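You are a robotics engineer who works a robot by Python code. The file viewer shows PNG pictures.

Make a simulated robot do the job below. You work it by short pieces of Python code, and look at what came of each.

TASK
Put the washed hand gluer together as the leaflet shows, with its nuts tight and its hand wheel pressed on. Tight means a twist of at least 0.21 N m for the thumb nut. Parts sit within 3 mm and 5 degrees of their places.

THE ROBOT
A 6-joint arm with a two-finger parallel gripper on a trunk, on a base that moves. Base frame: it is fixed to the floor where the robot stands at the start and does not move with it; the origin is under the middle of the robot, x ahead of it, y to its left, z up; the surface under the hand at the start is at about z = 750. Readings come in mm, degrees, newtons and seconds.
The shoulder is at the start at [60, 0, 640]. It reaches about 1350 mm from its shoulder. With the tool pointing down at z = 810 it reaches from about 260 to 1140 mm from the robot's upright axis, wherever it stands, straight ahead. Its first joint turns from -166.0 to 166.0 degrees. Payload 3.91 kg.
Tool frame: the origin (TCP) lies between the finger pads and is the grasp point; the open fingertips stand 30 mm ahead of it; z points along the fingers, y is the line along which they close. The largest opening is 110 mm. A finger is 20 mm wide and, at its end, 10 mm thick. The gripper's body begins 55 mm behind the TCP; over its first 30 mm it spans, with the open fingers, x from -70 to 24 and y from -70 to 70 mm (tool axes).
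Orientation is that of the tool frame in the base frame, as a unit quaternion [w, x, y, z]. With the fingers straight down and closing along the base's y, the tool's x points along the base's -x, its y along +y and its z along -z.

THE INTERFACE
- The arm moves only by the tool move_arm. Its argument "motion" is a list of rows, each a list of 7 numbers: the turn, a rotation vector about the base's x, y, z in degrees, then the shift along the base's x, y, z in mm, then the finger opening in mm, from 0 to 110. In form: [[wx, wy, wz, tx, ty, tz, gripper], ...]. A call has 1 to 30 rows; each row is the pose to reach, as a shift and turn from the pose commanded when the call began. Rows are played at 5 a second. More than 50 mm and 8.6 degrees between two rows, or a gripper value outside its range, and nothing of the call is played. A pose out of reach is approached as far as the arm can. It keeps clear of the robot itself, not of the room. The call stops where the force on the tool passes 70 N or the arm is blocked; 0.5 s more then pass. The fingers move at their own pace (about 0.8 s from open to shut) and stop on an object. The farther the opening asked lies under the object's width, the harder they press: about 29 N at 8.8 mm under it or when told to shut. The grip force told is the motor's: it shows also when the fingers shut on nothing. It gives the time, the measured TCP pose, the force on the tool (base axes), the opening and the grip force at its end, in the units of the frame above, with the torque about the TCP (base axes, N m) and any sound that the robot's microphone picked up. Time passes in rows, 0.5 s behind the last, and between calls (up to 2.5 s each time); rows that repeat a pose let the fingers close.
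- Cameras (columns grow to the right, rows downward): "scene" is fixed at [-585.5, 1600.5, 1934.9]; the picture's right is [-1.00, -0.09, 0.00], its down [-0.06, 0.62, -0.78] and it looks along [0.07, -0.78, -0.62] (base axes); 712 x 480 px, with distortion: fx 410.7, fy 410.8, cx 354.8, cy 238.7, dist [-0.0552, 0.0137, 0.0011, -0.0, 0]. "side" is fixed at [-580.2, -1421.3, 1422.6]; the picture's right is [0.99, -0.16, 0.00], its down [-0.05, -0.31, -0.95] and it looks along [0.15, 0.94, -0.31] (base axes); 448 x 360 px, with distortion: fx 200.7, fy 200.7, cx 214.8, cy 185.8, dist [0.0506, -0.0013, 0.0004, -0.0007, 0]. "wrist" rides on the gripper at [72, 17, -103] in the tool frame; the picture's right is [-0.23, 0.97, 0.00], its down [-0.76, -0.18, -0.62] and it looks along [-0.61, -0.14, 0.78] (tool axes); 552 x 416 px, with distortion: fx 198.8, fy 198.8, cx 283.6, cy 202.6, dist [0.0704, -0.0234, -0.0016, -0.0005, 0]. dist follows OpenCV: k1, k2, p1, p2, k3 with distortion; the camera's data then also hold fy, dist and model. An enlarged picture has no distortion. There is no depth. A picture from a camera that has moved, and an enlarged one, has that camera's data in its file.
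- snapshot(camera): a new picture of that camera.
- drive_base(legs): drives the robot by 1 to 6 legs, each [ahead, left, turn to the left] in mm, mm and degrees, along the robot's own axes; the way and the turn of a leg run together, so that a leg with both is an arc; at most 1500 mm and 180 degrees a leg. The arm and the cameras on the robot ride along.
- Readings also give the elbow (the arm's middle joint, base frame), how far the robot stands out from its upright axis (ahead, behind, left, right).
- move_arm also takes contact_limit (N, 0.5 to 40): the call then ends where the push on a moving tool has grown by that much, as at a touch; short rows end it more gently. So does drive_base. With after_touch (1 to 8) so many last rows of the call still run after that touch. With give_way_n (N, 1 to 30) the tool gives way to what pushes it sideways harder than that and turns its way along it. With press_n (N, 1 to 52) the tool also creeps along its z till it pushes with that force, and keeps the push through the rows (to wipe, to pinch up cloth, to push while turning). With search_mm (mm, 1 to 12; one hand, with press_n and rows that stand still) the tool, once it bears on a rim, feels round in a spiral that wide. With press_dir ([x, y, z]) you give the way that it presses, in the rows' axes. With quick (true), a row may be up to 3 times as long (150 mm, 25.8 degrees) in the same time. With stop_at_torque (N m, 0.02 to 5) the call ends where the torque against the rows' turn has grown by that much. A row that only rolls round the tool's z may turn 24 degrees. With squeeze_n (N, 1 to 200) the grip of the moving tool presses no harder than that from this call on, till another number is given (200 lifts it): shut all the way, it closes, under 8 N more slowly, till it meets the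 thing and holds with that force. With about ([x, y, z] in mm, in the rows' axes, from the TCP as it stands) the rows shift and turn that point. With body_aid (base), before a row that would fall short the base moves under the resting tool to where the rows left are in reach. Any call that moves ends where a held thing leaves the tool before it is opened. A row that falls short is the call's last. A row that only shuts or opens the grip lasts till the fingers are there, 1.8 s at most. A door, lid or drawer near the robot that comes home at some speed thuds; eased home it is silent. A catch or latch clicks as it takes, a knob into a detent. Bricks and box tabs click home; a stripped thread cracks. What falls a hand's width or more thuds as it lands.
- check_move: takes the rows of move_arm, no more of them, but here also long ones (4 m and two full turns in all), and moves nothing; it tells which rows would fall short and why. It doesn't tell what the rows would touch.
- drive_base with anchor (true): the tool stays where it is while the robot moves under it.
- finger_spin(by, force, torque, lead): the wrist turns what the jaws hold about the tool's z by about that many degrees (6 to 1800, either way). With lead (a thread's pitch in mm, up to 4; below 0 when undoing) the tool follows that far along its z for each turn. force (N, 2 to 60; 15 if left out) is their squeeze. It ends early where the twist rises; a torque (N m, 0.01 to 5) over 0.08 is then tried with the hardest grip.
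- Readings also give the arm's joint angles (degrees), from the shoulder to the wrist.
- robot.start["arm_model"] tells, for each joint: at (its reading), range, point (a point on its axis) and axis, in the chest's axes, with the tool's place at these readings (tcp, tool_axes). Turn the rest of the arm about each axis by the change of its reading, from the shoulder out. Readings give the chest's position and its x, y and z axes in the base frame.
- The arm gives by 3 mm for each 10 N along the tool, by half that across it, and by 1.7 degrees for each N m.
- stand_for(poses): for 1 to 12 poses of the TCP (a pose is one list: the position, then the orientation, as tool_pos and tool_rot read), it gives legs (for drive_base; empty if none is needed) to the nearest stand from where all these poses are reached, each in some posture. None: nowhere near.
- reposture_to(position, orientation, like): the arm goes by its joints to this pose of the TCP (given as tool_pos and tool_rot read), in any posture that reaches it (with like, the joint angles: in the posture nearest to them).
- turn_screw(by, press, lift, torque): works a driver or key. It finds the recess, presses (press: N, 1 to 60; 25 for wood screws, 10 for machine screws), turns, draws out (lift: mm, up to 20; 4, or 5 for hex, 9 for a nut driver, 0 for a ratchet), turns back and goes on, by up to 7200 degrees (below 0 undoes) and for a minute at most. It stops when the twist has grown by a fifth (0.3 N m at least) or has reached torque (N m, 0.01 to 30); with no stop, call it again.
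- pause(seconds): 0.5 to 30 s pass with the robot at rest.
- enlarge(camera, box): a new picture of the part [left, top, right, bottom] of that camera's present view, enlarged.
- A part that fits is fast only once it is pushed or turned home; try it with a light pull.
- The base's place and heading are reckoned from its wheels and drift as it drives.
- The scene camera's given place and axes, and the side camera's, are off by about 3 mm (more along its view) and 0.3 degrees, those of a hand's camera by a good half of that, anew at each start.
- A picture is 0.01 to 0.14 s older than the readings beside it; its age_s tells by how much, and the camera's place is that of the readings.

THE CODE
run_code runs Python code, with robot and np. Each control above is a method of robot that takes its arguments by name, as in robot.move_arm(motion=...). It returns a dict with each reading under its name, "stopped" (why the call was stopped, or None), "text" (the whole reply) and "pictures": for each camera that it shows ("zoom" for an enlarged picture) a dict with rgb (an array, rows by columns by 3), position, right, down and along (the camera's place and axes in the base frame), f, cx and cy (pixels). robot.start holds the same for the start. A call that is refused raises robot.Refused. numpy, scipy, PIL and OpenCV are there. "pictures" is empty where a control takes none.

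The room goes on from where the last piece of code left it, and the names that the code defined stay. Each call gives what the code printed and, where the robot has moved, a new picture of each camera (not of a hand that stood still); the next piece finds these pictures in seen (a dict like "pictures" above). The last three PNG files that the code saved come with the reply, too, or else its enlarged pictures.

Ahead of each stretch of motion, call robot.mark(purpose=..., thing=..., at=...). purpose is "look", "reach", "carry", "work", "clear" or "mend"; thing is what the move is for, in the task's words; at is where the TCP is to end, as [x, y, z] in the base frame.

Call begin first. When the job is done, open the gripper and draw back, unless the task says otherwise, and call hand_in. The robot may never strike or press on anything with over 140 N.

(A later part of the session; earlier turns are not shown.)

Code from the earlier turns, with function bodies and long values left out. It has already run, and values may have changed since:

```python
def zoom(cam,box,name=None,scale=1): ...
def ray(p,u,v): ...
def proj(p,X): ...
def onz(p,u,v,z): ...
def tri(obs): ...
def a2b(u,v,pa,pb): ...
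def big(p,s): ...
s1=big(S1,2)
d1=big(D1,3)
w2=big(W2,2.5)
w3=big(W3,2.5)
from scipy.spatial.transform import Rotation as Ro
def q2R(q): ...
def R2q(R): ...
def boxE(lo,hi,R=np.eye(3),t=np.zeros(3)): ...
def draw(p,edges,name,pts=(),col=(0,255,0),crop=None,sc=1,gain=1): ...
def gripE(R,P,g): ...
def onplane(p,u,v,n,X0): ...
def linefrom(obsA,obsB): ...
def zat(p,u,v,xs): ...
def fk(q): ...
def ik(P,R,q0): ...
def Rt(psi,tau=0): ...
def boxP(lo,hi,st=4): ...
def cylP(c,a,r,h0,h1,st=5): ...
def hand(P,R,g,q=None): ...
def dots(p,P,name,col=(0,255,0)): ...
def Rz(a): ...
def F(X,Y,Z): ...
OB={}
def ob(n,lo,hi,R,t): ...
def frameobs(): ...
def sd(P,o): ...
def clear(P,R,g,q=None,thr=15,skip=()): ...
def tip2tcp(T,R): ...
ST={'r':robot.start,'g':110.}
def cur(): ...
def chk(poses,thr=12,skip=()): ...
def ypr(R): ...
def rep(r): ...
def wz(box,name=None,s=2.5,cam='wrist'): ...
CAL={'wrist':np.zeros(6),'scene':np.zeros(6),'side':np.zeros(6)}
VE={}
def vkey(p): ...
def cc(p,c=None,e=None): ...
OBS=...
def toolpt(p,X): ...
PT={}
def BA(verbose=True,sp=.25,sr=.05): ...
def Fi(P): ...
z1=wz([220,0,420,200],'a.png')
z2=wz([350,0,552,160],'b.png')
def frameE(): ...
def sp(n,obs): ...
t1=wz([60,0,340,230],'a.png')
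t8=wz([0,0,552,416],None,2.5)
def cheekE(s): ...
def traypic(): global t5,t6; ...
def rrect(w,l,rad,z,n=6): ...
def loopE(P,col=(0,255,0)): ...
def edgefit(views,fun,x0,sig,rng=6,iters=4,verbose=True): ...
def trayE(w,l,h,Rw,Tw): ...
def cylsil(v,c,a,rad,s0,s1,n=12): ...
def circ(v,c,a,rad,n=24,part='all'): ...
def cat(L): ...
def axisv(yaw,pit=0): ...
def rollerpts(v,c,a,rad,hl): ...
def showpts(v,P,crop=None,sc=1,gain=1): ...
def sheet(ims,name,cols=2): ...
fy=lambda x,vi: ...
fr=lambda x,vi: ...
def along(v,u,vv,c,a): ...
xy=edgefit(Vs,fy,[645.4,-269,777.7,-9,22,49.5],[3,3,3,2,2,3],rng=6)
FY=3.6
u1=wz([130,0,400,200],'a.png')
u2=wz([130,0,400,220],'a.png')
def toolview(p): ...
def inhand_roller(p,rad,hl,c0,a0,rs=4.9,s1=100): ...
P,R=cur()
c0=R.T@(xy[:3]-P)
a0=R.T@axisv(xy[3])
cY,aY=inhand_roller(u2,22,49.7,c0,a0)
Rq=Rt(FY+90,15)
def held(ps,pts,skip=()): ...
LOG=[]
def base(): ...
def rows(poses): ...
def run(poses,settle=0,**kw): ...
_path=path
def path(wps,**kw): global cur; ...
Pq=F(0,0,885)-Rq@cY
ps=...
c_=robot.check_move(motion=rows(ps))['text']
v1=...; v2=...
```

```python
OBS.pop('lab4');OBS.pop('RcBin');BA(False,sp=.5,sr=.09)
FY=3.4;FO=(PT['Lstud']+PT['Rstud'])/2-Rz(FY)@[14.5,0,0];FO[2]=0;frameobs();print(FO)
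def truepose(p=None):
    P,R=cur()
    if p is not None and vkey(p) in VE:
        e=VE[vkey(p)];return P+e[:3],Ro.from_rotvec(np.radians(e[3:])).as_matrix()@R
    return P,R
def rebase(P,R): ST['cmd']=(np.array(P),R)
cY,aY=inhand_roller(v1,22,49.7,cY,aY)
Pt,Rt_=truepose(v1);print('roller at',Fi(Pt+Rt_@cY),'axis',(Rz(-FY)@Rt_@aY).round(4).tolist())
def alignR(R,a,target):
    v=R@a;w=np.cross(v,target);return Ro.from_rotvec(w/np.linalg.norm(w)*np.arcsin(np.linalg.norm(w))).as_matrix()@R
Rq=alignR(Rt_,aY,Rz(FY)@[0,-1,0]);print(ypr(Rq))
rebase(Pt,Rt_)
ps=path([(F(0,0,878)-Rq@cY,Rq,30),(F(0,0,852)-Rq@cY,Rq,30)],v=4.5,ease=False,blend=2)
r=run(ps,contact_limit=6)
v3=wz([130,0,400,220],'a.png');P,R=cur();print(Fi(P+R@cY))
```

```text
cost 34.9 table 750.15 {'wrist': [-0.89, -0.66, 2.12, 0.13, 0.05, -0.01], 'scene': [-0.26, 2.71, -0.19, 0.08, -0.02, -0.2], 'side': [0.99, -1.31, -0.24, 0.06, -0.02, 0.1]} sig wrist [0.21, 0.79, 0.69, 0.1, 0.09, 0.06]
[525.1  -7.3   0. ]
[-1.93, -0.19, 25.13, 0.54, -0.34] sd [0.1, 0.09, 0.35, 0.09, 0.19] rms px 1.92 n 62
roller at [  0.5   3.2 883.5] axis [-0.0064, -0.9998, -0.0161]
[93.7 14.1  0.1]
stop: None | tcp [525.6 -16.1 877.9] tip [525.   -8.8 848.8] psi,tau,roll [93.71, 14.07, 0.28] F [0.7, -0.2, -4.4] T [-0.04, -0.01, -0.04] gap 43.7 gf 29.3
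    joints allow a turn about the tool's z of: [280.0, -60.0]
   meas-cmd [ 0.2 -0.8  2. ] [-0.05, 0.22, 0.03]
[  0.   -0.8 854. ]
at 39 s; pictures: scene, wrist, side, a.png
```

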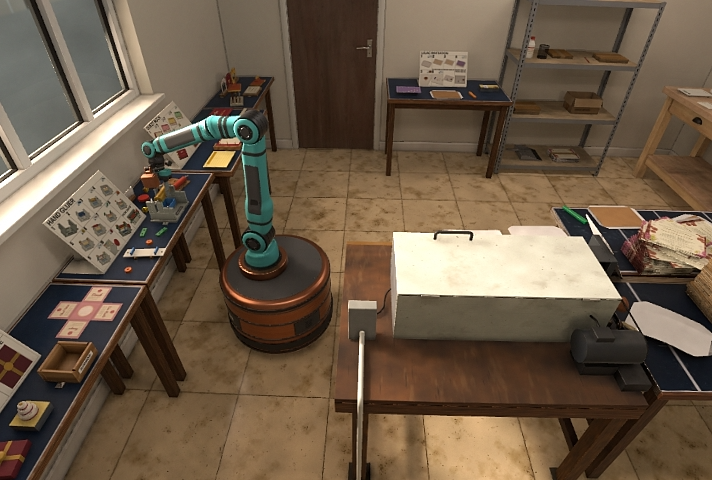

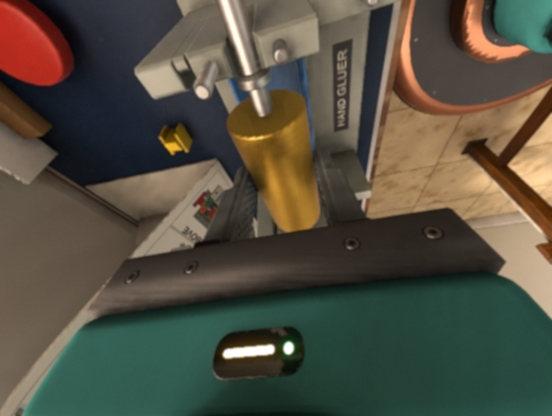

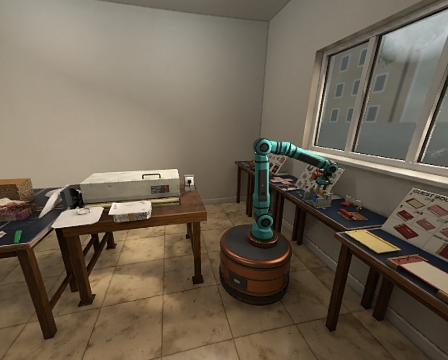

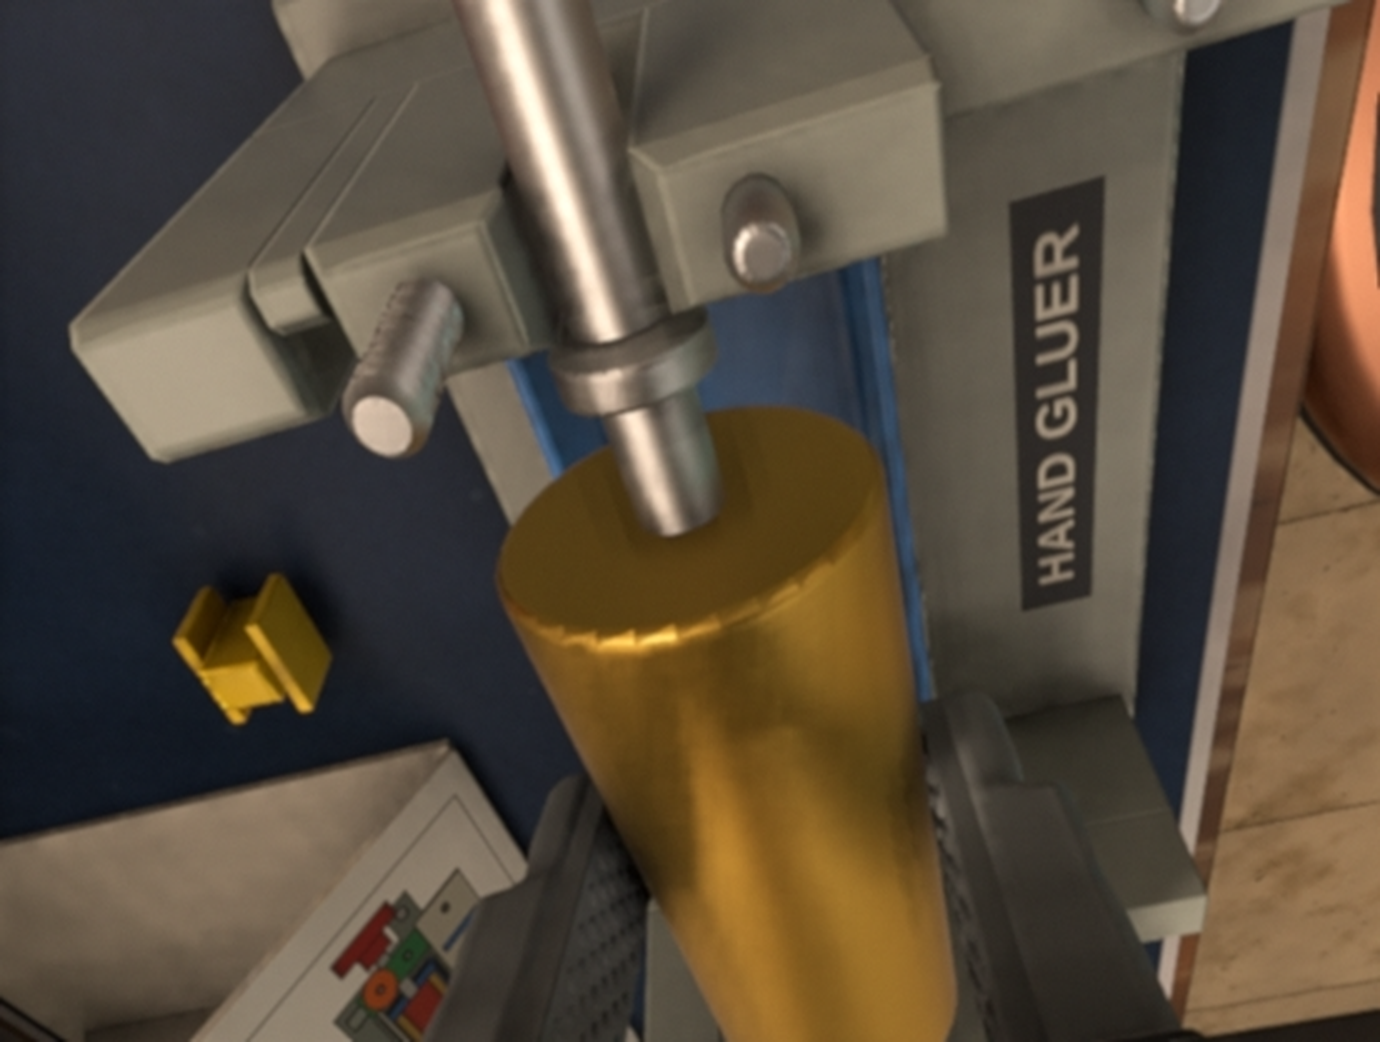

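```python
Pb,Rb=base()
poses=[(Pb+[0,0.3,-z],Rb,30) for z in (5,10,15,20,25,30,34,37,39.5,41.5,43.5,45.5,47.5,49)]
r=run(poses,contact_limit=6)
v4=wz([130,0,400,220],'a.png');P,R=cur();print(Fi(P+R@cY))
v5=wz([295,170,370,230],'b.png',3,'side')
```

```text
stop: stopped in row 14: the force on the tool changed by as much as was asked; the commanded pose now lies on the row's line, as far along as the tool got | tcp [525.5 -15.5 833.7] tip [524.9  -8.  804.7] psi,tau,roll [93.79, 14.56, 0.25] F [-0.9, 0.8, -2.8] T [0.2, 0.02, 0.03] gap 43.7 gf 29.1
    joints allow a turn about the tool's z of: [280.0, -60.0] / stopped in row 14: the force on the tool changed by as much as was asked; the commanded pose now lies on the row's line, as far along as the tool got
[ -0.   -0.  809.9]
at 43 s; pictures: scene, wrist, side, a.png, b.png
```

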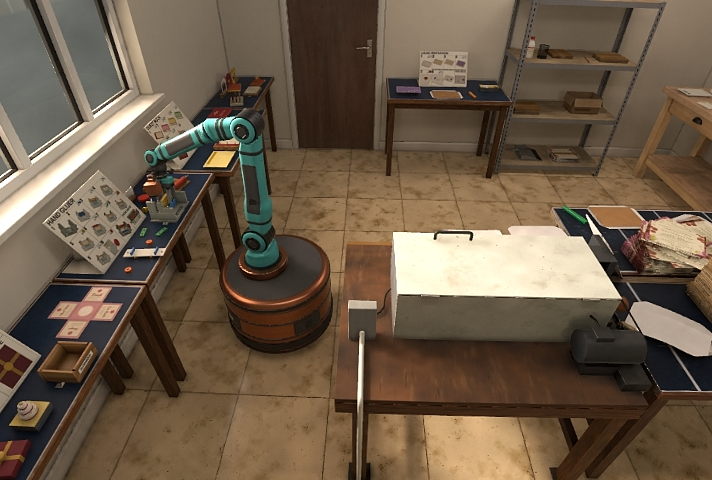

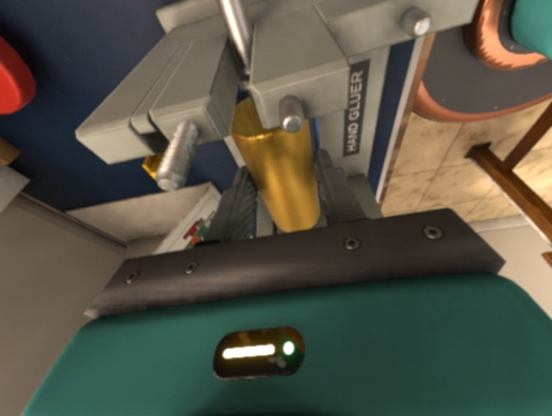

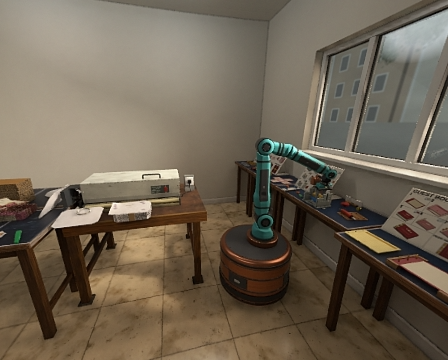

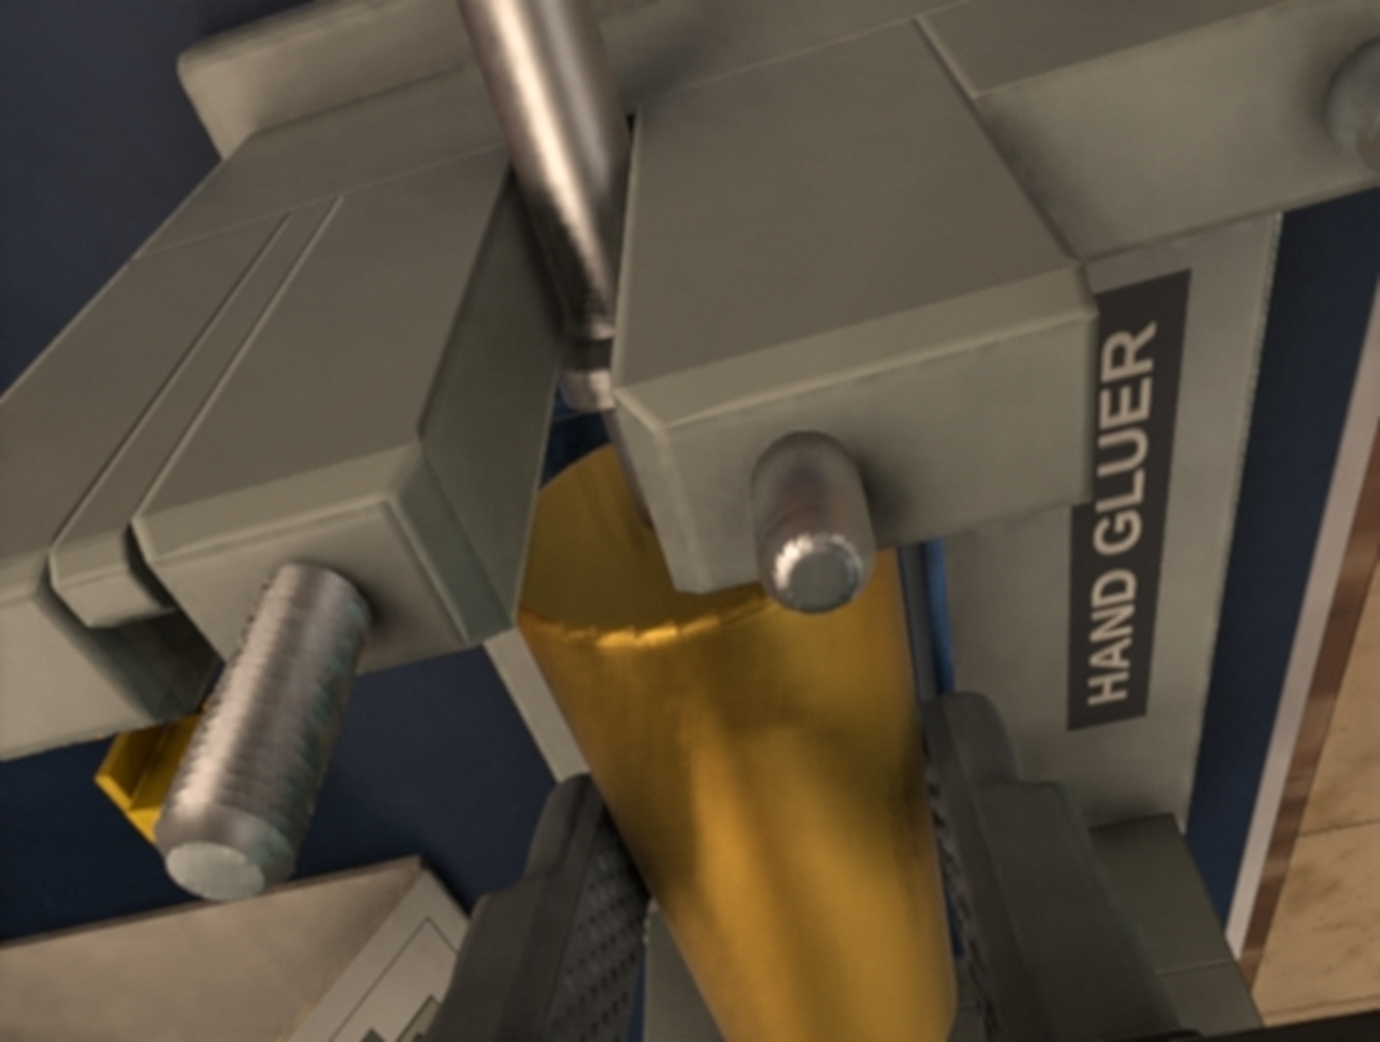

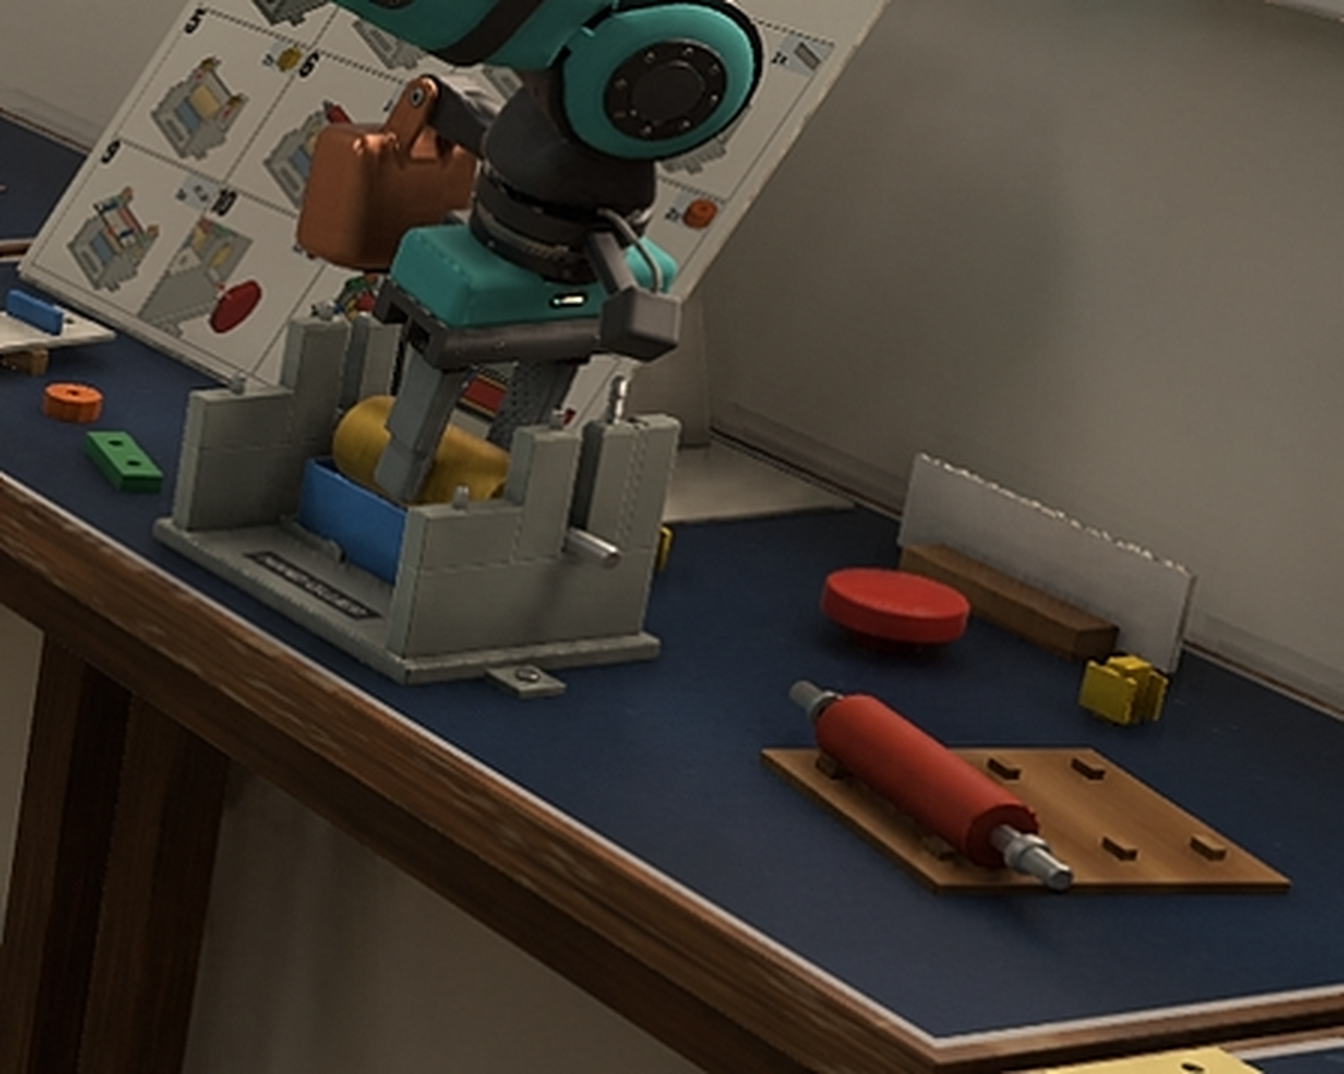

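```python
print('bot -y',tri([(cc(z2),582,651),(cc(w3),494,741),(cc(z1),1305,513)]))
print('bot +y',tri([(cc(v2),223,337),(cc(w3),1097,598),(cc(d1),901,276)]))
print('top -y front',tri([(cc(z2),676,787),(cc(w3),479,836),(cc(d1),1191,306)]))
print('top +y front',tri([(cc(v2),166,398),(cc(w3),1132,686),(cc(d1),920,188)]))
print('holder top corners',tri([(cc(z2),552,601),(cc(w3),568,660),(cc(d1),1079,362)]),tri([(cc(z2),650,577),(cc(w3),591,729),(cc(d1),1121,358)]),onz(cc(w3),975,559,766),onz(cc(w3),990,639,766))
for v,name in [(t1,'L'),(v4,'R')]: pass
c=cc(t1);print('groove L (z 861)',[Fi(onz(c,u,v,861)) for u,v in [(440,420),(590,400),(522,583),(657,550),(688,545)]])
c=cc(v4);print('groove R',[Fi(onz(c,u,v,860.5)) for u,v in [(52,555),(132,520),(90,627),(175,610)]], 'slot',[Fi(onz(c,u,v,860.5)) for u,v in [(418,437),(612,388),(516,620)]],[Fi(onplane(c,u,v,Rz(FY)[:,1],F(0,-82.3,0))) for u,v in [(290,212),(342,198),(512,145),(640,108),(52,548),(132,520)]])
```

```text
bot -y (array([ 784.3, -150.3,  756.5]), [0.3, 0.35, 0.27])
bot +y (array([781.5,   1.8, 753.6]), [0.31, 0.52, 0.65])
top -y front (array([ 784.8, -150.5,  801.4]), [0.57, 0.47, 0.15])
top +y front (array([781.9,   1.9, 799.4]), [0.67, 0.82, 0.44])
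holder top corners (array([ 761.9, -124.8,  765.7]), [0.74, 0.29, 0.88]) (array([ 782.1, -124.5,  765.5]), [0.25, 0.61, 0.4]) [758.8 -26.  766. ] [779.6 -25.2 766. ]
groove L (z 861) [array([ 24.1,  83.4, 861. ]), array([ 28.1,  82.9, 861. ]), array([ 22.3,  78.2, 861. ]), array([ 27. ,  78.1, 861. ]), array([ 28.,  78., 861.])]
groove R [array([ 27. , -82.8, 860.5]), array([ 21.5, -83.5, 860.5]), array([ 28.3, -78.6, 860.5]), array([ 23. , -78.3, 860.5])] slot [array([  5. , -83.9, 860.5]), array([ -5.3, -83.8, 860.5]), array([  4.6, -72.9, 860.5])] [array([ 28.6, -82.3, 801.3]), array([ 23.3, -82.3, 801.9]), array([  7. , -82.3, 801.3]), array([ -4.8, -82.3, 801.8]), array([ 28.4, -82.3, 858.3]), array([ 23.7, -82.3, 857.3])]
at 43 s; pictures: none, as the robot has not moved
```

```python
OB.pop('blade');ob('holder',[-23,-50,750],[23,50,766],Rz(1.1),[784.6,-74.5,0])
ob('wheel',[-30,-30,750],[30,30,777],Rz(0),[694.4,-92.7,0]);ob('blockA',[-13,-12,750],[13,12,778],Rz(0),[720,-193,0]);ob('blockB',[-13,-12,750],[13,12,778],Rz(0),[614,0,0])
ob('yel',[-15,-50,790],[15,50,826],Rz(FY),FO);ob('yel2',[-8,-50,790],[8,50,831.5],Rz(FY),FO)
qn=np.array(ST['r']['joint angles'])
for tau in (35,40,45,50):
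  for off in (0,):
    R=Rt(91.1,tau)
    print(tau,[clear(tip2tcp([784.6,-74.3+off,z],R),R,g,ik(tip2tcp([784.6,-74.3+off,z],R),R,qn),18) for z,g in((790,18),(806,3))])
    R=Rt(FY+90,tau);P=tip2tcp(F(26,off,839),R);print('   place',clear(P,R,11,ik(P,R,qn),18),ik(P,R,qn))
E=boxE([-1.5,-76.2,755],[1.5,76.2,800.5],Rz(1.1),[784.6,-74.3,0])
sheet([draw(cc(z2),E,None,crop=(450,0,1300,850),sc=.8),draw(cc(w3),E,None,crop=(450,500,1170,880),sc=1),draw(cc(v2),E,None,crop=(0,60,260,420),sc=1.9),draw(cc(d1),E,None,crop=(880,160,1220,420),sc=2.1)],'a.png')
```

```text
35 [{'body/wall': 13.3, 'wrist/sill': 9.9}, {'body/wall': 13.3, 'wrist/sill': -4.5}]
   place {'body/studR': 12.6, 'fing/yel': 7.3, 'fing/yel2': 3.1} [  15.7   -3.6    0.   120.1   33.6   78.6 -120.4]
40 [{'body/wall': 13.6, 'fing/holder': 17.6}, {'body/wall': 13.6, 'wrist/sill': 5.7}]
   place {'body/studR': 5.4, 'fing/studR': 17.0, 'fing/yel': 6.6, 'fing/yel2': 2.7} [  17.4   -2.6    0.   120.5   37.5   81.  -123.3]
45 [{'body/wall': 13.8, 'fing/holder': 16.9}, {'body/wall': 13.8}]
   place {'body/studR': -1.2, 'body/pinR': 11.8, 'fing/studR': 9.9, 'fing/yel': 5.9, 'fing/yel2': 2.5} [  18.9   -1.5    0.   120.9   41.2   83.5 -125.8]
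50 [{'body/wall': 14.1, 'fing/holder': 16.3}, {'body/wall': 14.1}]
   place {'body/cheekR': 13.0, 'body/studR': -1.8, 'body/pinR': 5.1, 'fing/cheekR': 16.0, 'fing/studR': 2.5, 'fing/yel': 5.3, 'fing/yel2': 2.5} [  20.3   -0.3    0.   121.4   44.7   86.1 -128.2]
at 43 s; pictures: a.png
```

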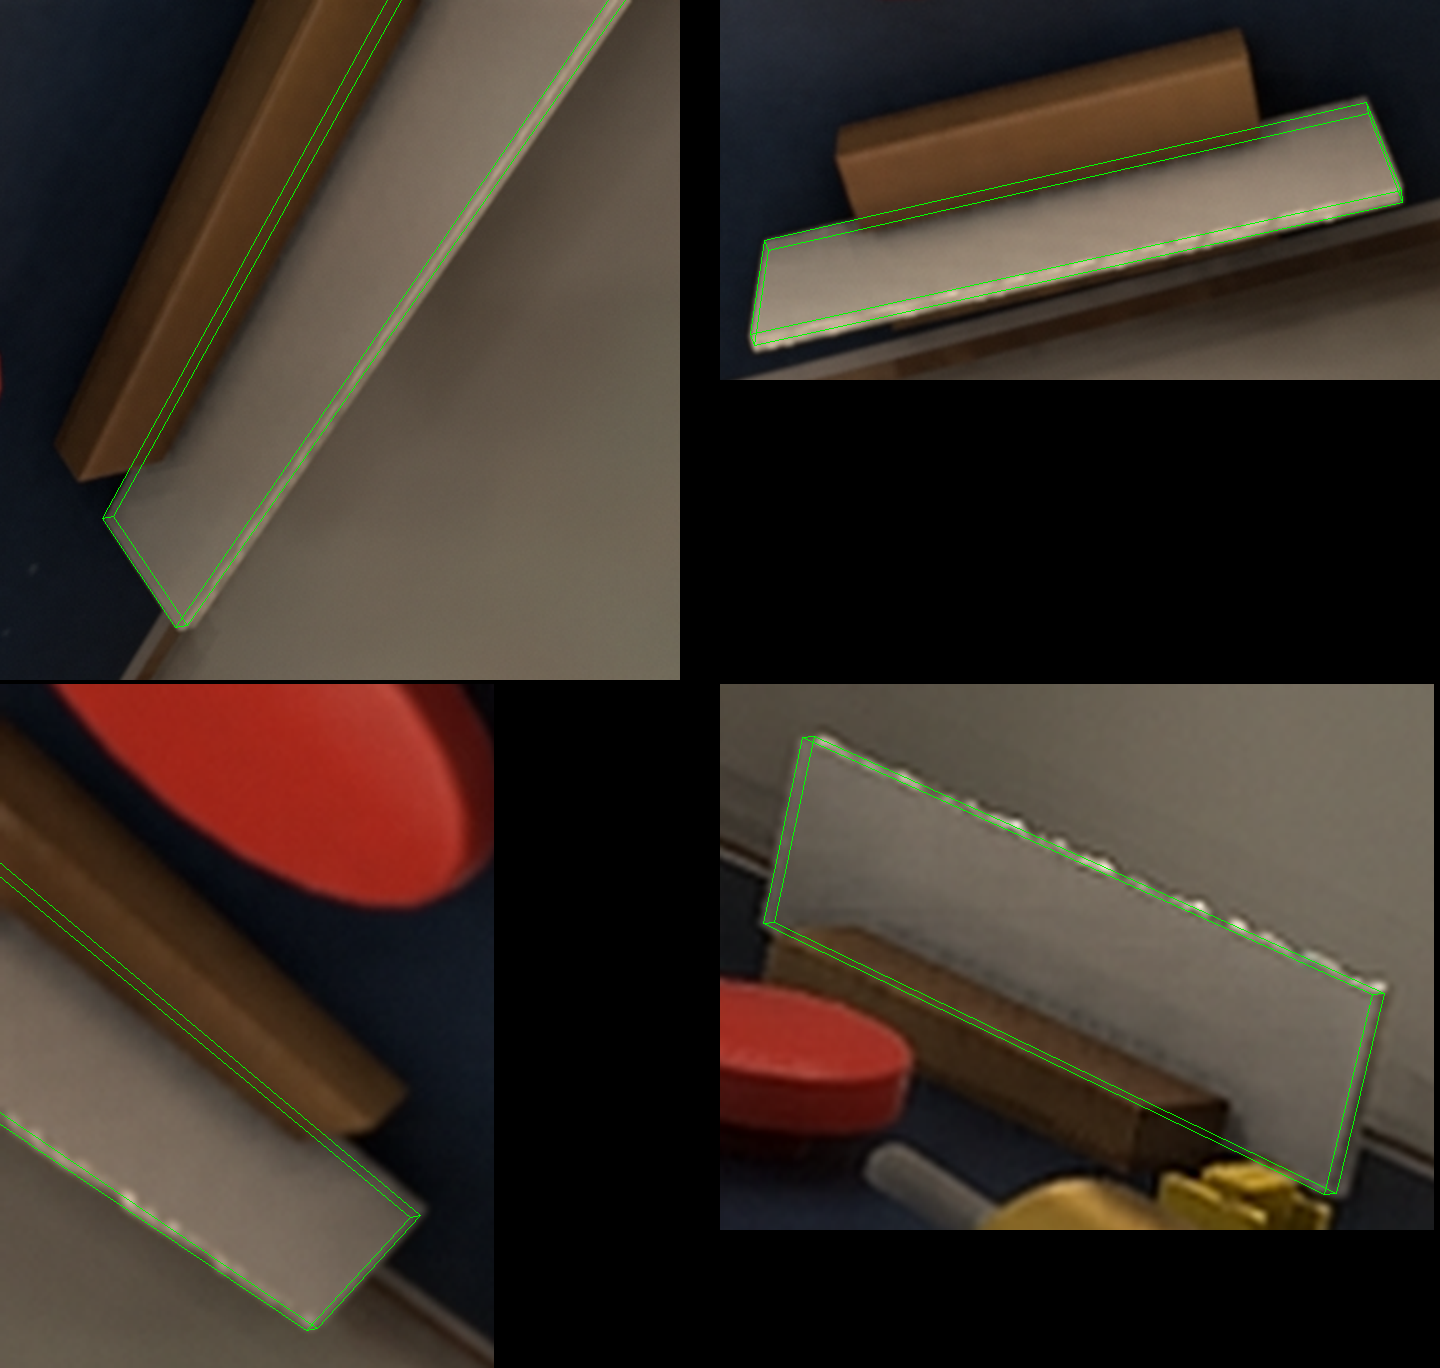

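```python
P,R=base()
robot.mark(purpose='clear',thing='yellow glue roller',at=(P+[0,0,100]).tolist())
r=run([(P,R,48),(P,R,54)])
Rb_=Rt(91.1,45);Tb=np.array([784.6-.42,-74.3+22,790.5]);Pb_=tip2tcp(Tb,Rb_)
ob('blade',[-1.5,-76.5,755],[1.5,76.5,801],Rz(1.1),[784.6,-74.3,0])
R_=Rt(FY+90,45);P_=tip2tcp(F(26,22,839),R_);print('place',clear(P_,R_,11,ik(P_,R_,qn),18))
ps=path([(P+[0,0,40],R,54),(P+[10,0,100],Rt(93,20),50),(tip2tcp([640,-45,890],Rb_),Rt(92,38),30),(Pb_+[-75,0,40],Rb_,24),(Pb_+[-30,0,23],Rb_,24)],v=36,blend=12);chk(ps,14)
robot.mark(purpose='reach',thing='doctor blade',at=Pb_.tolist())
r=run(ps)
k1=wz([130,0,400,220],'a.png');k2=wz([295,170,385,240],'b.png',3,'side')
draw(cc(k1),E,'a.png')
```

```text
stop: None | tcp [525.8 -16.2 833. ] tip [525.2  -9.  803.9] psi,tau,roll [93.7, 13.99, 0.2] F [0.1, 0.2, 0.3] T [0.01, -0.01, -0.02] gap 54.7 gf 0.0
    mean force: [-0.01, -0.1, -0.42] / joints allow a turn about the tool's z of: [280.0, -60.0]
   meas-cmd [ 0.3 -0.7 -0.7] [-0.57, -0.09, -0.09]
place {'body/studR': 12.5, 'fing/yel': 5.9, 'fing/yel2': 2.5}
rows 12 q end [  17.4   17.7    0.    99.7   42.5   82.7 -122. ] near {'fing/yel': (11.7, 0), 'fing/blade': (8.5, 11)}
stop: None | tcp [754.5 -76.6 834.4] tip [754.3 -55.6 813. ] psi,tau,roll [90.86, 44.46, -0.26] F [-0.7, 0.4, -0.2] T [0.01, 0.0, -0.02] gap 24.3 gf 0.1
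    joints allow a turn about the tool's z of: [290.0, -50.0]
   meas-cmd [-0.1 -3.1 -0.3] [-0.54, -0.27, -0.25]
at 47 s; pictures: scene, wrist, side, b.png, a.png
```

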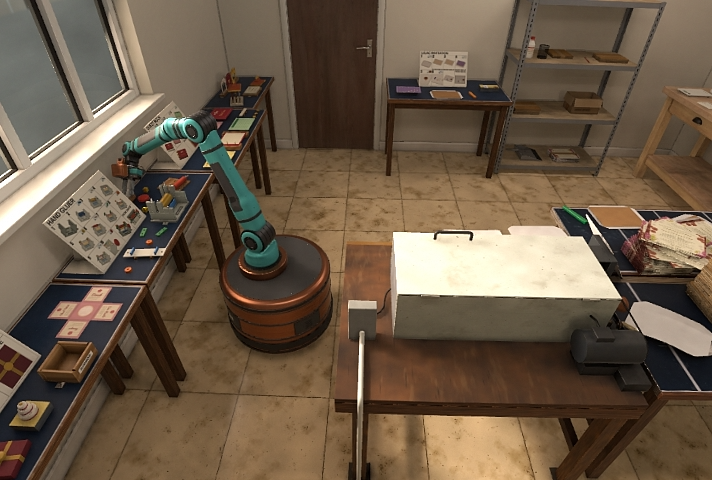

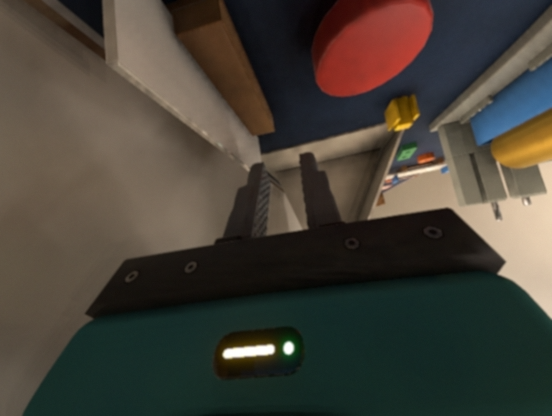

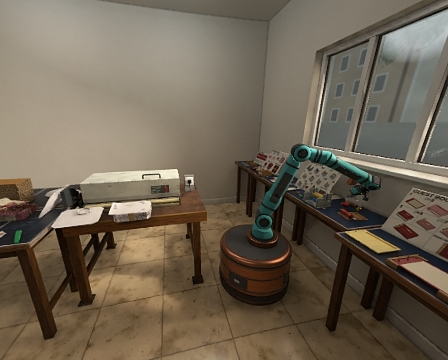

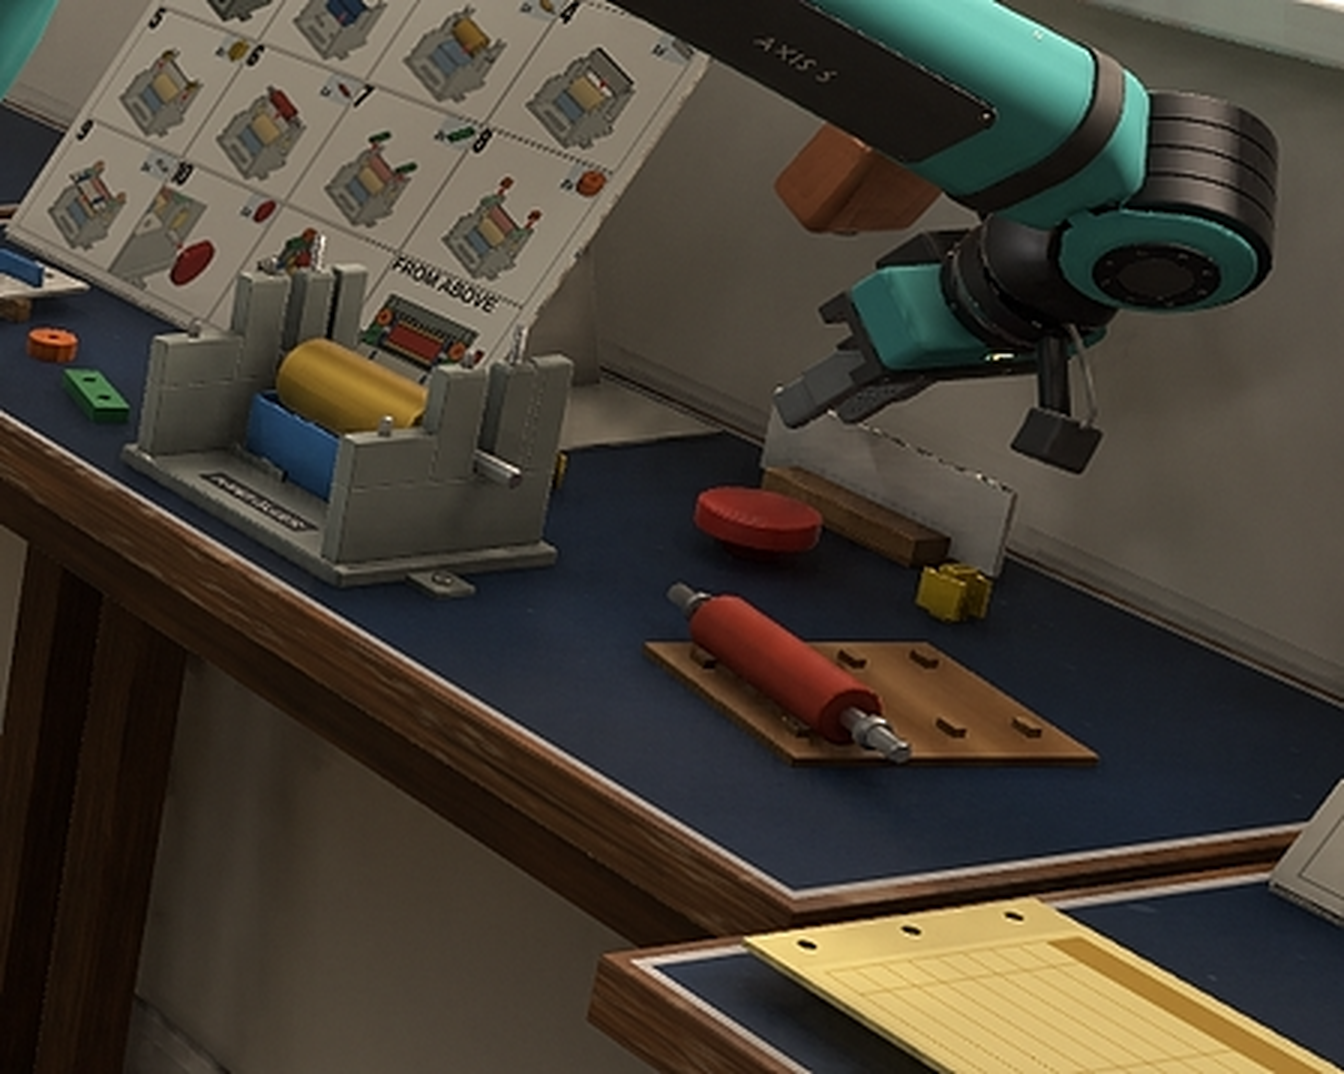

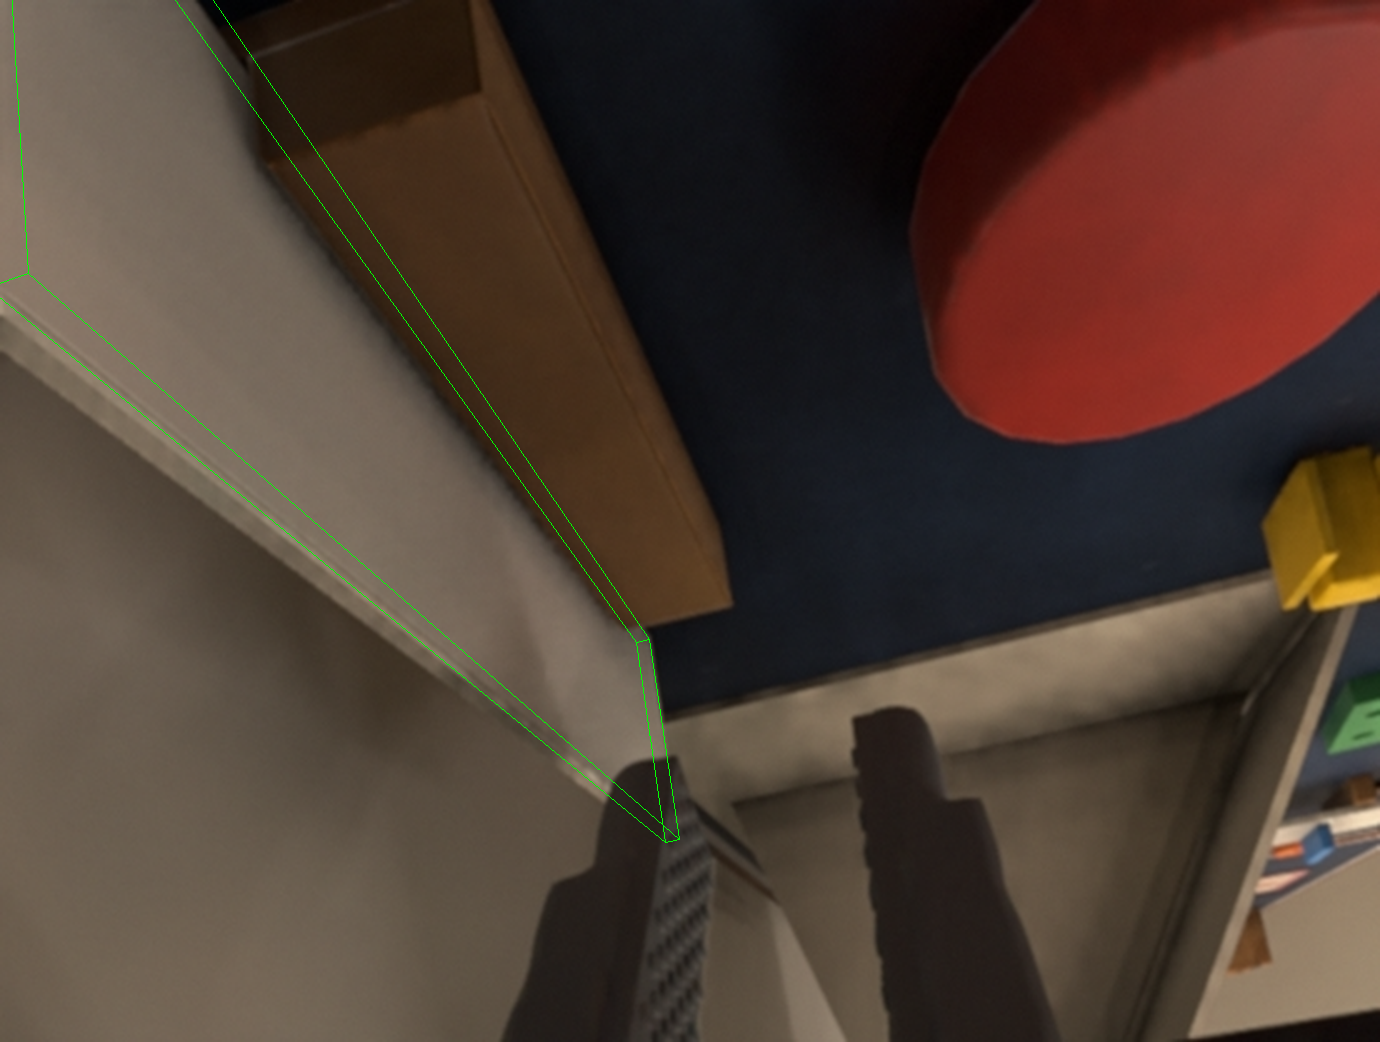

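```python
k3=wz([60,0,300,190],None);draw(cc(k3),E,'a.png')
k4=wz([290,0,552,230],'b.png')
```

```text
at 47 s; pictures: a.png, b.png
```

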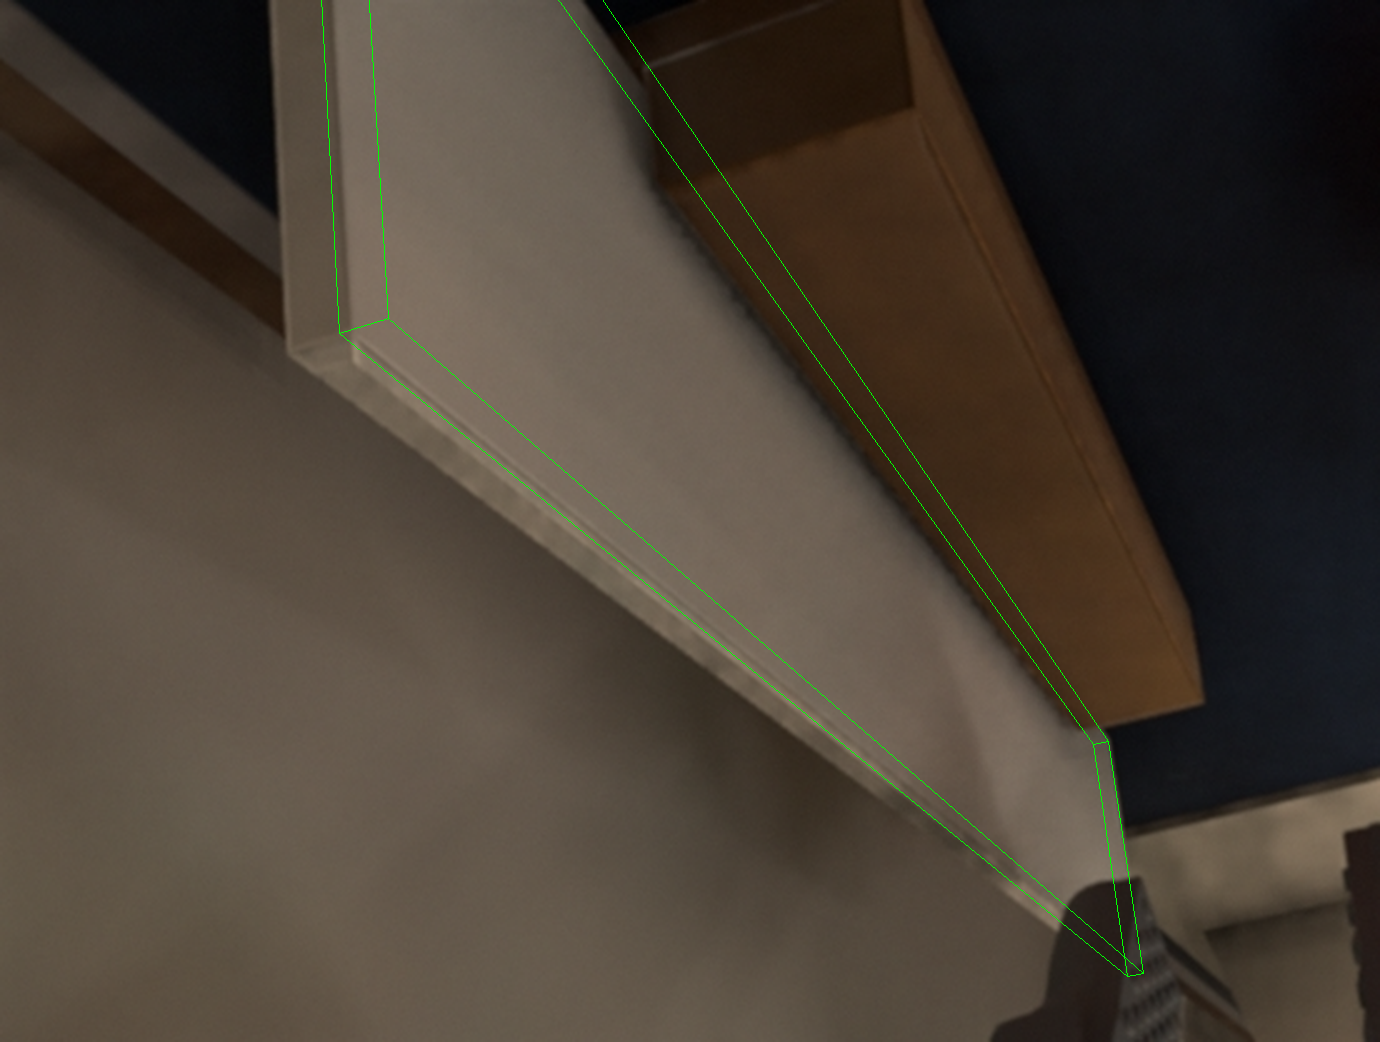

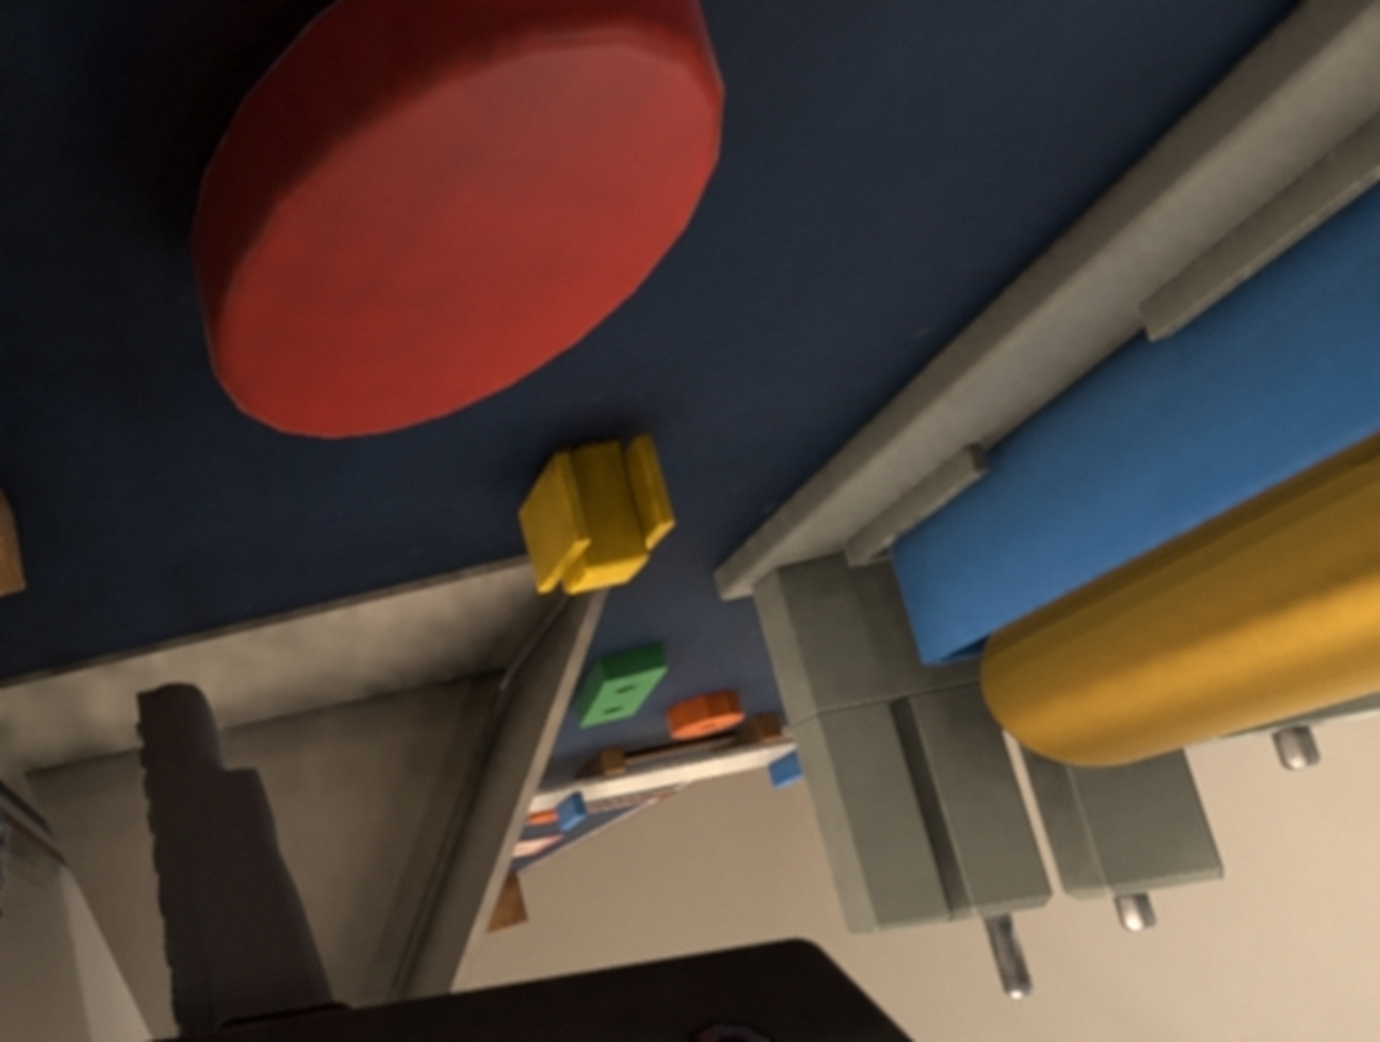

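```python
OBS['hold1']=[(z2,552,601),(w3,568,660),(d1,1079,362,3),(k3,915,108,4)]
OBS['hold2']=[(w3,975,559,3),(k3,1205,703,3),(v2,214,275,3)]
OBS['blTm']=[(z2,676,787,3),(w3,479,838,3),(d1,1191,305,3),(k3,355,345,8)]
OBS['blBm']=[(z2,582,651),(w3,494,741),(z1,1305,513)]
OBS['blBp']=[(v2,223,337),(w3,1097,598),(d1,901,276,3)]
OBS['Lstud'].append((k4,1016,993,3));OBS['Lpin'].append((k4,1136,923,3));OBS['Lfeed'].append((k4,1299,763,3))
OBS['Rstud']+=[(v3,385,425,3),(v4,214,870,6)];OBS['Rpin']+=[(v3,763,248,3),(v4,818,570,5)];OBS['Rfeed'].append((v3,1194,2,4))
OBS['lab1']+=[(v3,1009,202)];OBS['lab2']+=[(v3,1105,177),(v4,1191,269)];OBS['lab3']+=[(v3,1091,596),(v4,1146,714)];OBS['lab4']=[(v1,997,513),(v3,1022,611),(v4,1067,731)]
OBS['leafBR']+=[(v3,448,741,3),(v4,419,857,3)]
BA(False,sp=.5,sr=.09)
for k in ['hold1','hold2','blTm','blBm','blBp','Lstud','Rstud','Lpin','Rpin','Lfeed','Rfeed']: print(k,PT[k],Fi(PT[k]))
print(VE[vkey(k3)].round(2).tolist())
c=cc(k3)
print([onplane(c,u,v,[0,1,0],[0,-150.6,0]) for u,v in [(290,353),(355,340),(272,5),(335,5)]])
print([onz(c,u,v,801.3) for u,v in [(290,355),(660,628),(1055,928)]])
```

```text
cost 62.9 table 750.14 {'wrist': [-0.77, -0.55, 1.92, 0.08, 0.03, 0.02], 'scene': [-0.2, 4.06, -0.44, 0.11, -0.02, -0.18], 'side': [0.51, -0.82, 1.05, 0.03, 0.02, 0.03]} sig wrist [0.19, 0.67, 0.51, 0.09, 0.08, 0.06]
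hold1 [ 762.4 -125.2  766.3] [ 229.9 -131.8  766.3]
hold2 [758.9 -25.9 766. ] [232.3 -32.4 766. ]
blTm [ 785.8 -150.9  801.7] [ 251.7 -158.8  801.7]
blBm [ 785.  -150.7  756.2] [ 250.9 -158.6  756.2]
blBp [782.    1.8 753.6] [257.   -6.2 753.6]
Lstud [535.4  69.6 882.2] [ 14.9  76.1 882.2]
Rstud [544.7 -82.6 881.9] [ 15.1 -76.4 881.9]
Lpin [505.3  69.2 869.7] [-15.2  77.5 869.7]
Rpin [515.8 -84.6 869.5] [-13.8 -76.6 869.5]
Lfeed [464.2  64.8 836.9] [-56.5  75.6 836.9]
Rfeed [473.5 -86.6 836.1] [-56.2 -76.1 836.1]
[-0.22, 0.07, -0.14, 0.01, 0.03, -0.01]
[array([ 790.1, -150.6,  800.9]), array([ 786.2, -150.6,  801.2]), array([ 790.2, -150.6,  779. ]), array([ 786.3, -150.6,  780.4])]
[array([ 789.9, -150.9,  801.3]), array([ 788.6, -122.9,  801.3]), array([786.1, -35.1, 801.3])]
at 47 s; pictures: none, as the robot has not moved
```

```python
rebase(*truepose(k3))
Rb_=Rt(91.4,45);Tb=np.array([784.4,-52.3,790.5]);Pb_=tip2tcp(Tb,Rb_)
ps=path([(Pb_+[-20,0,25],Rb_,24),(Pb_+[-2,0,25],Rb_,24),(Pb_+[0,0,12],Rb_,22),(Pb_,Rb_,16)],v=12,blend=4);chk(ps,14)
r=run(ps)
k5=wz([60,0,400,220],'a.png')
```

```text
rows 7 q end [  16.7   21.2    0.    97.1   42.8   81.8 -122.3] near {'fing/blade': (6.1, 6), 'wrist/sill': (10.3, 2), 'body/wall': (12.5, 5)}
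stop: None | tcp [784.9 -70.7 811. ] tip [784.2 -49.5 789.8] psi,tau,roll [91.51, 45.08, 0.25] F [0.6, 0.0, -0.3] T [0.0, -0.02, -0.02] gap 16.4 gf 0.1
    joints allow a turn about the tool's z of: [290.0, -50.0]
   meas-cmd [-0.   2.8 -0.7] [0.07, 0.25, 0.11]
at 51 s; pictures: scene, wrist, side, a.png
```

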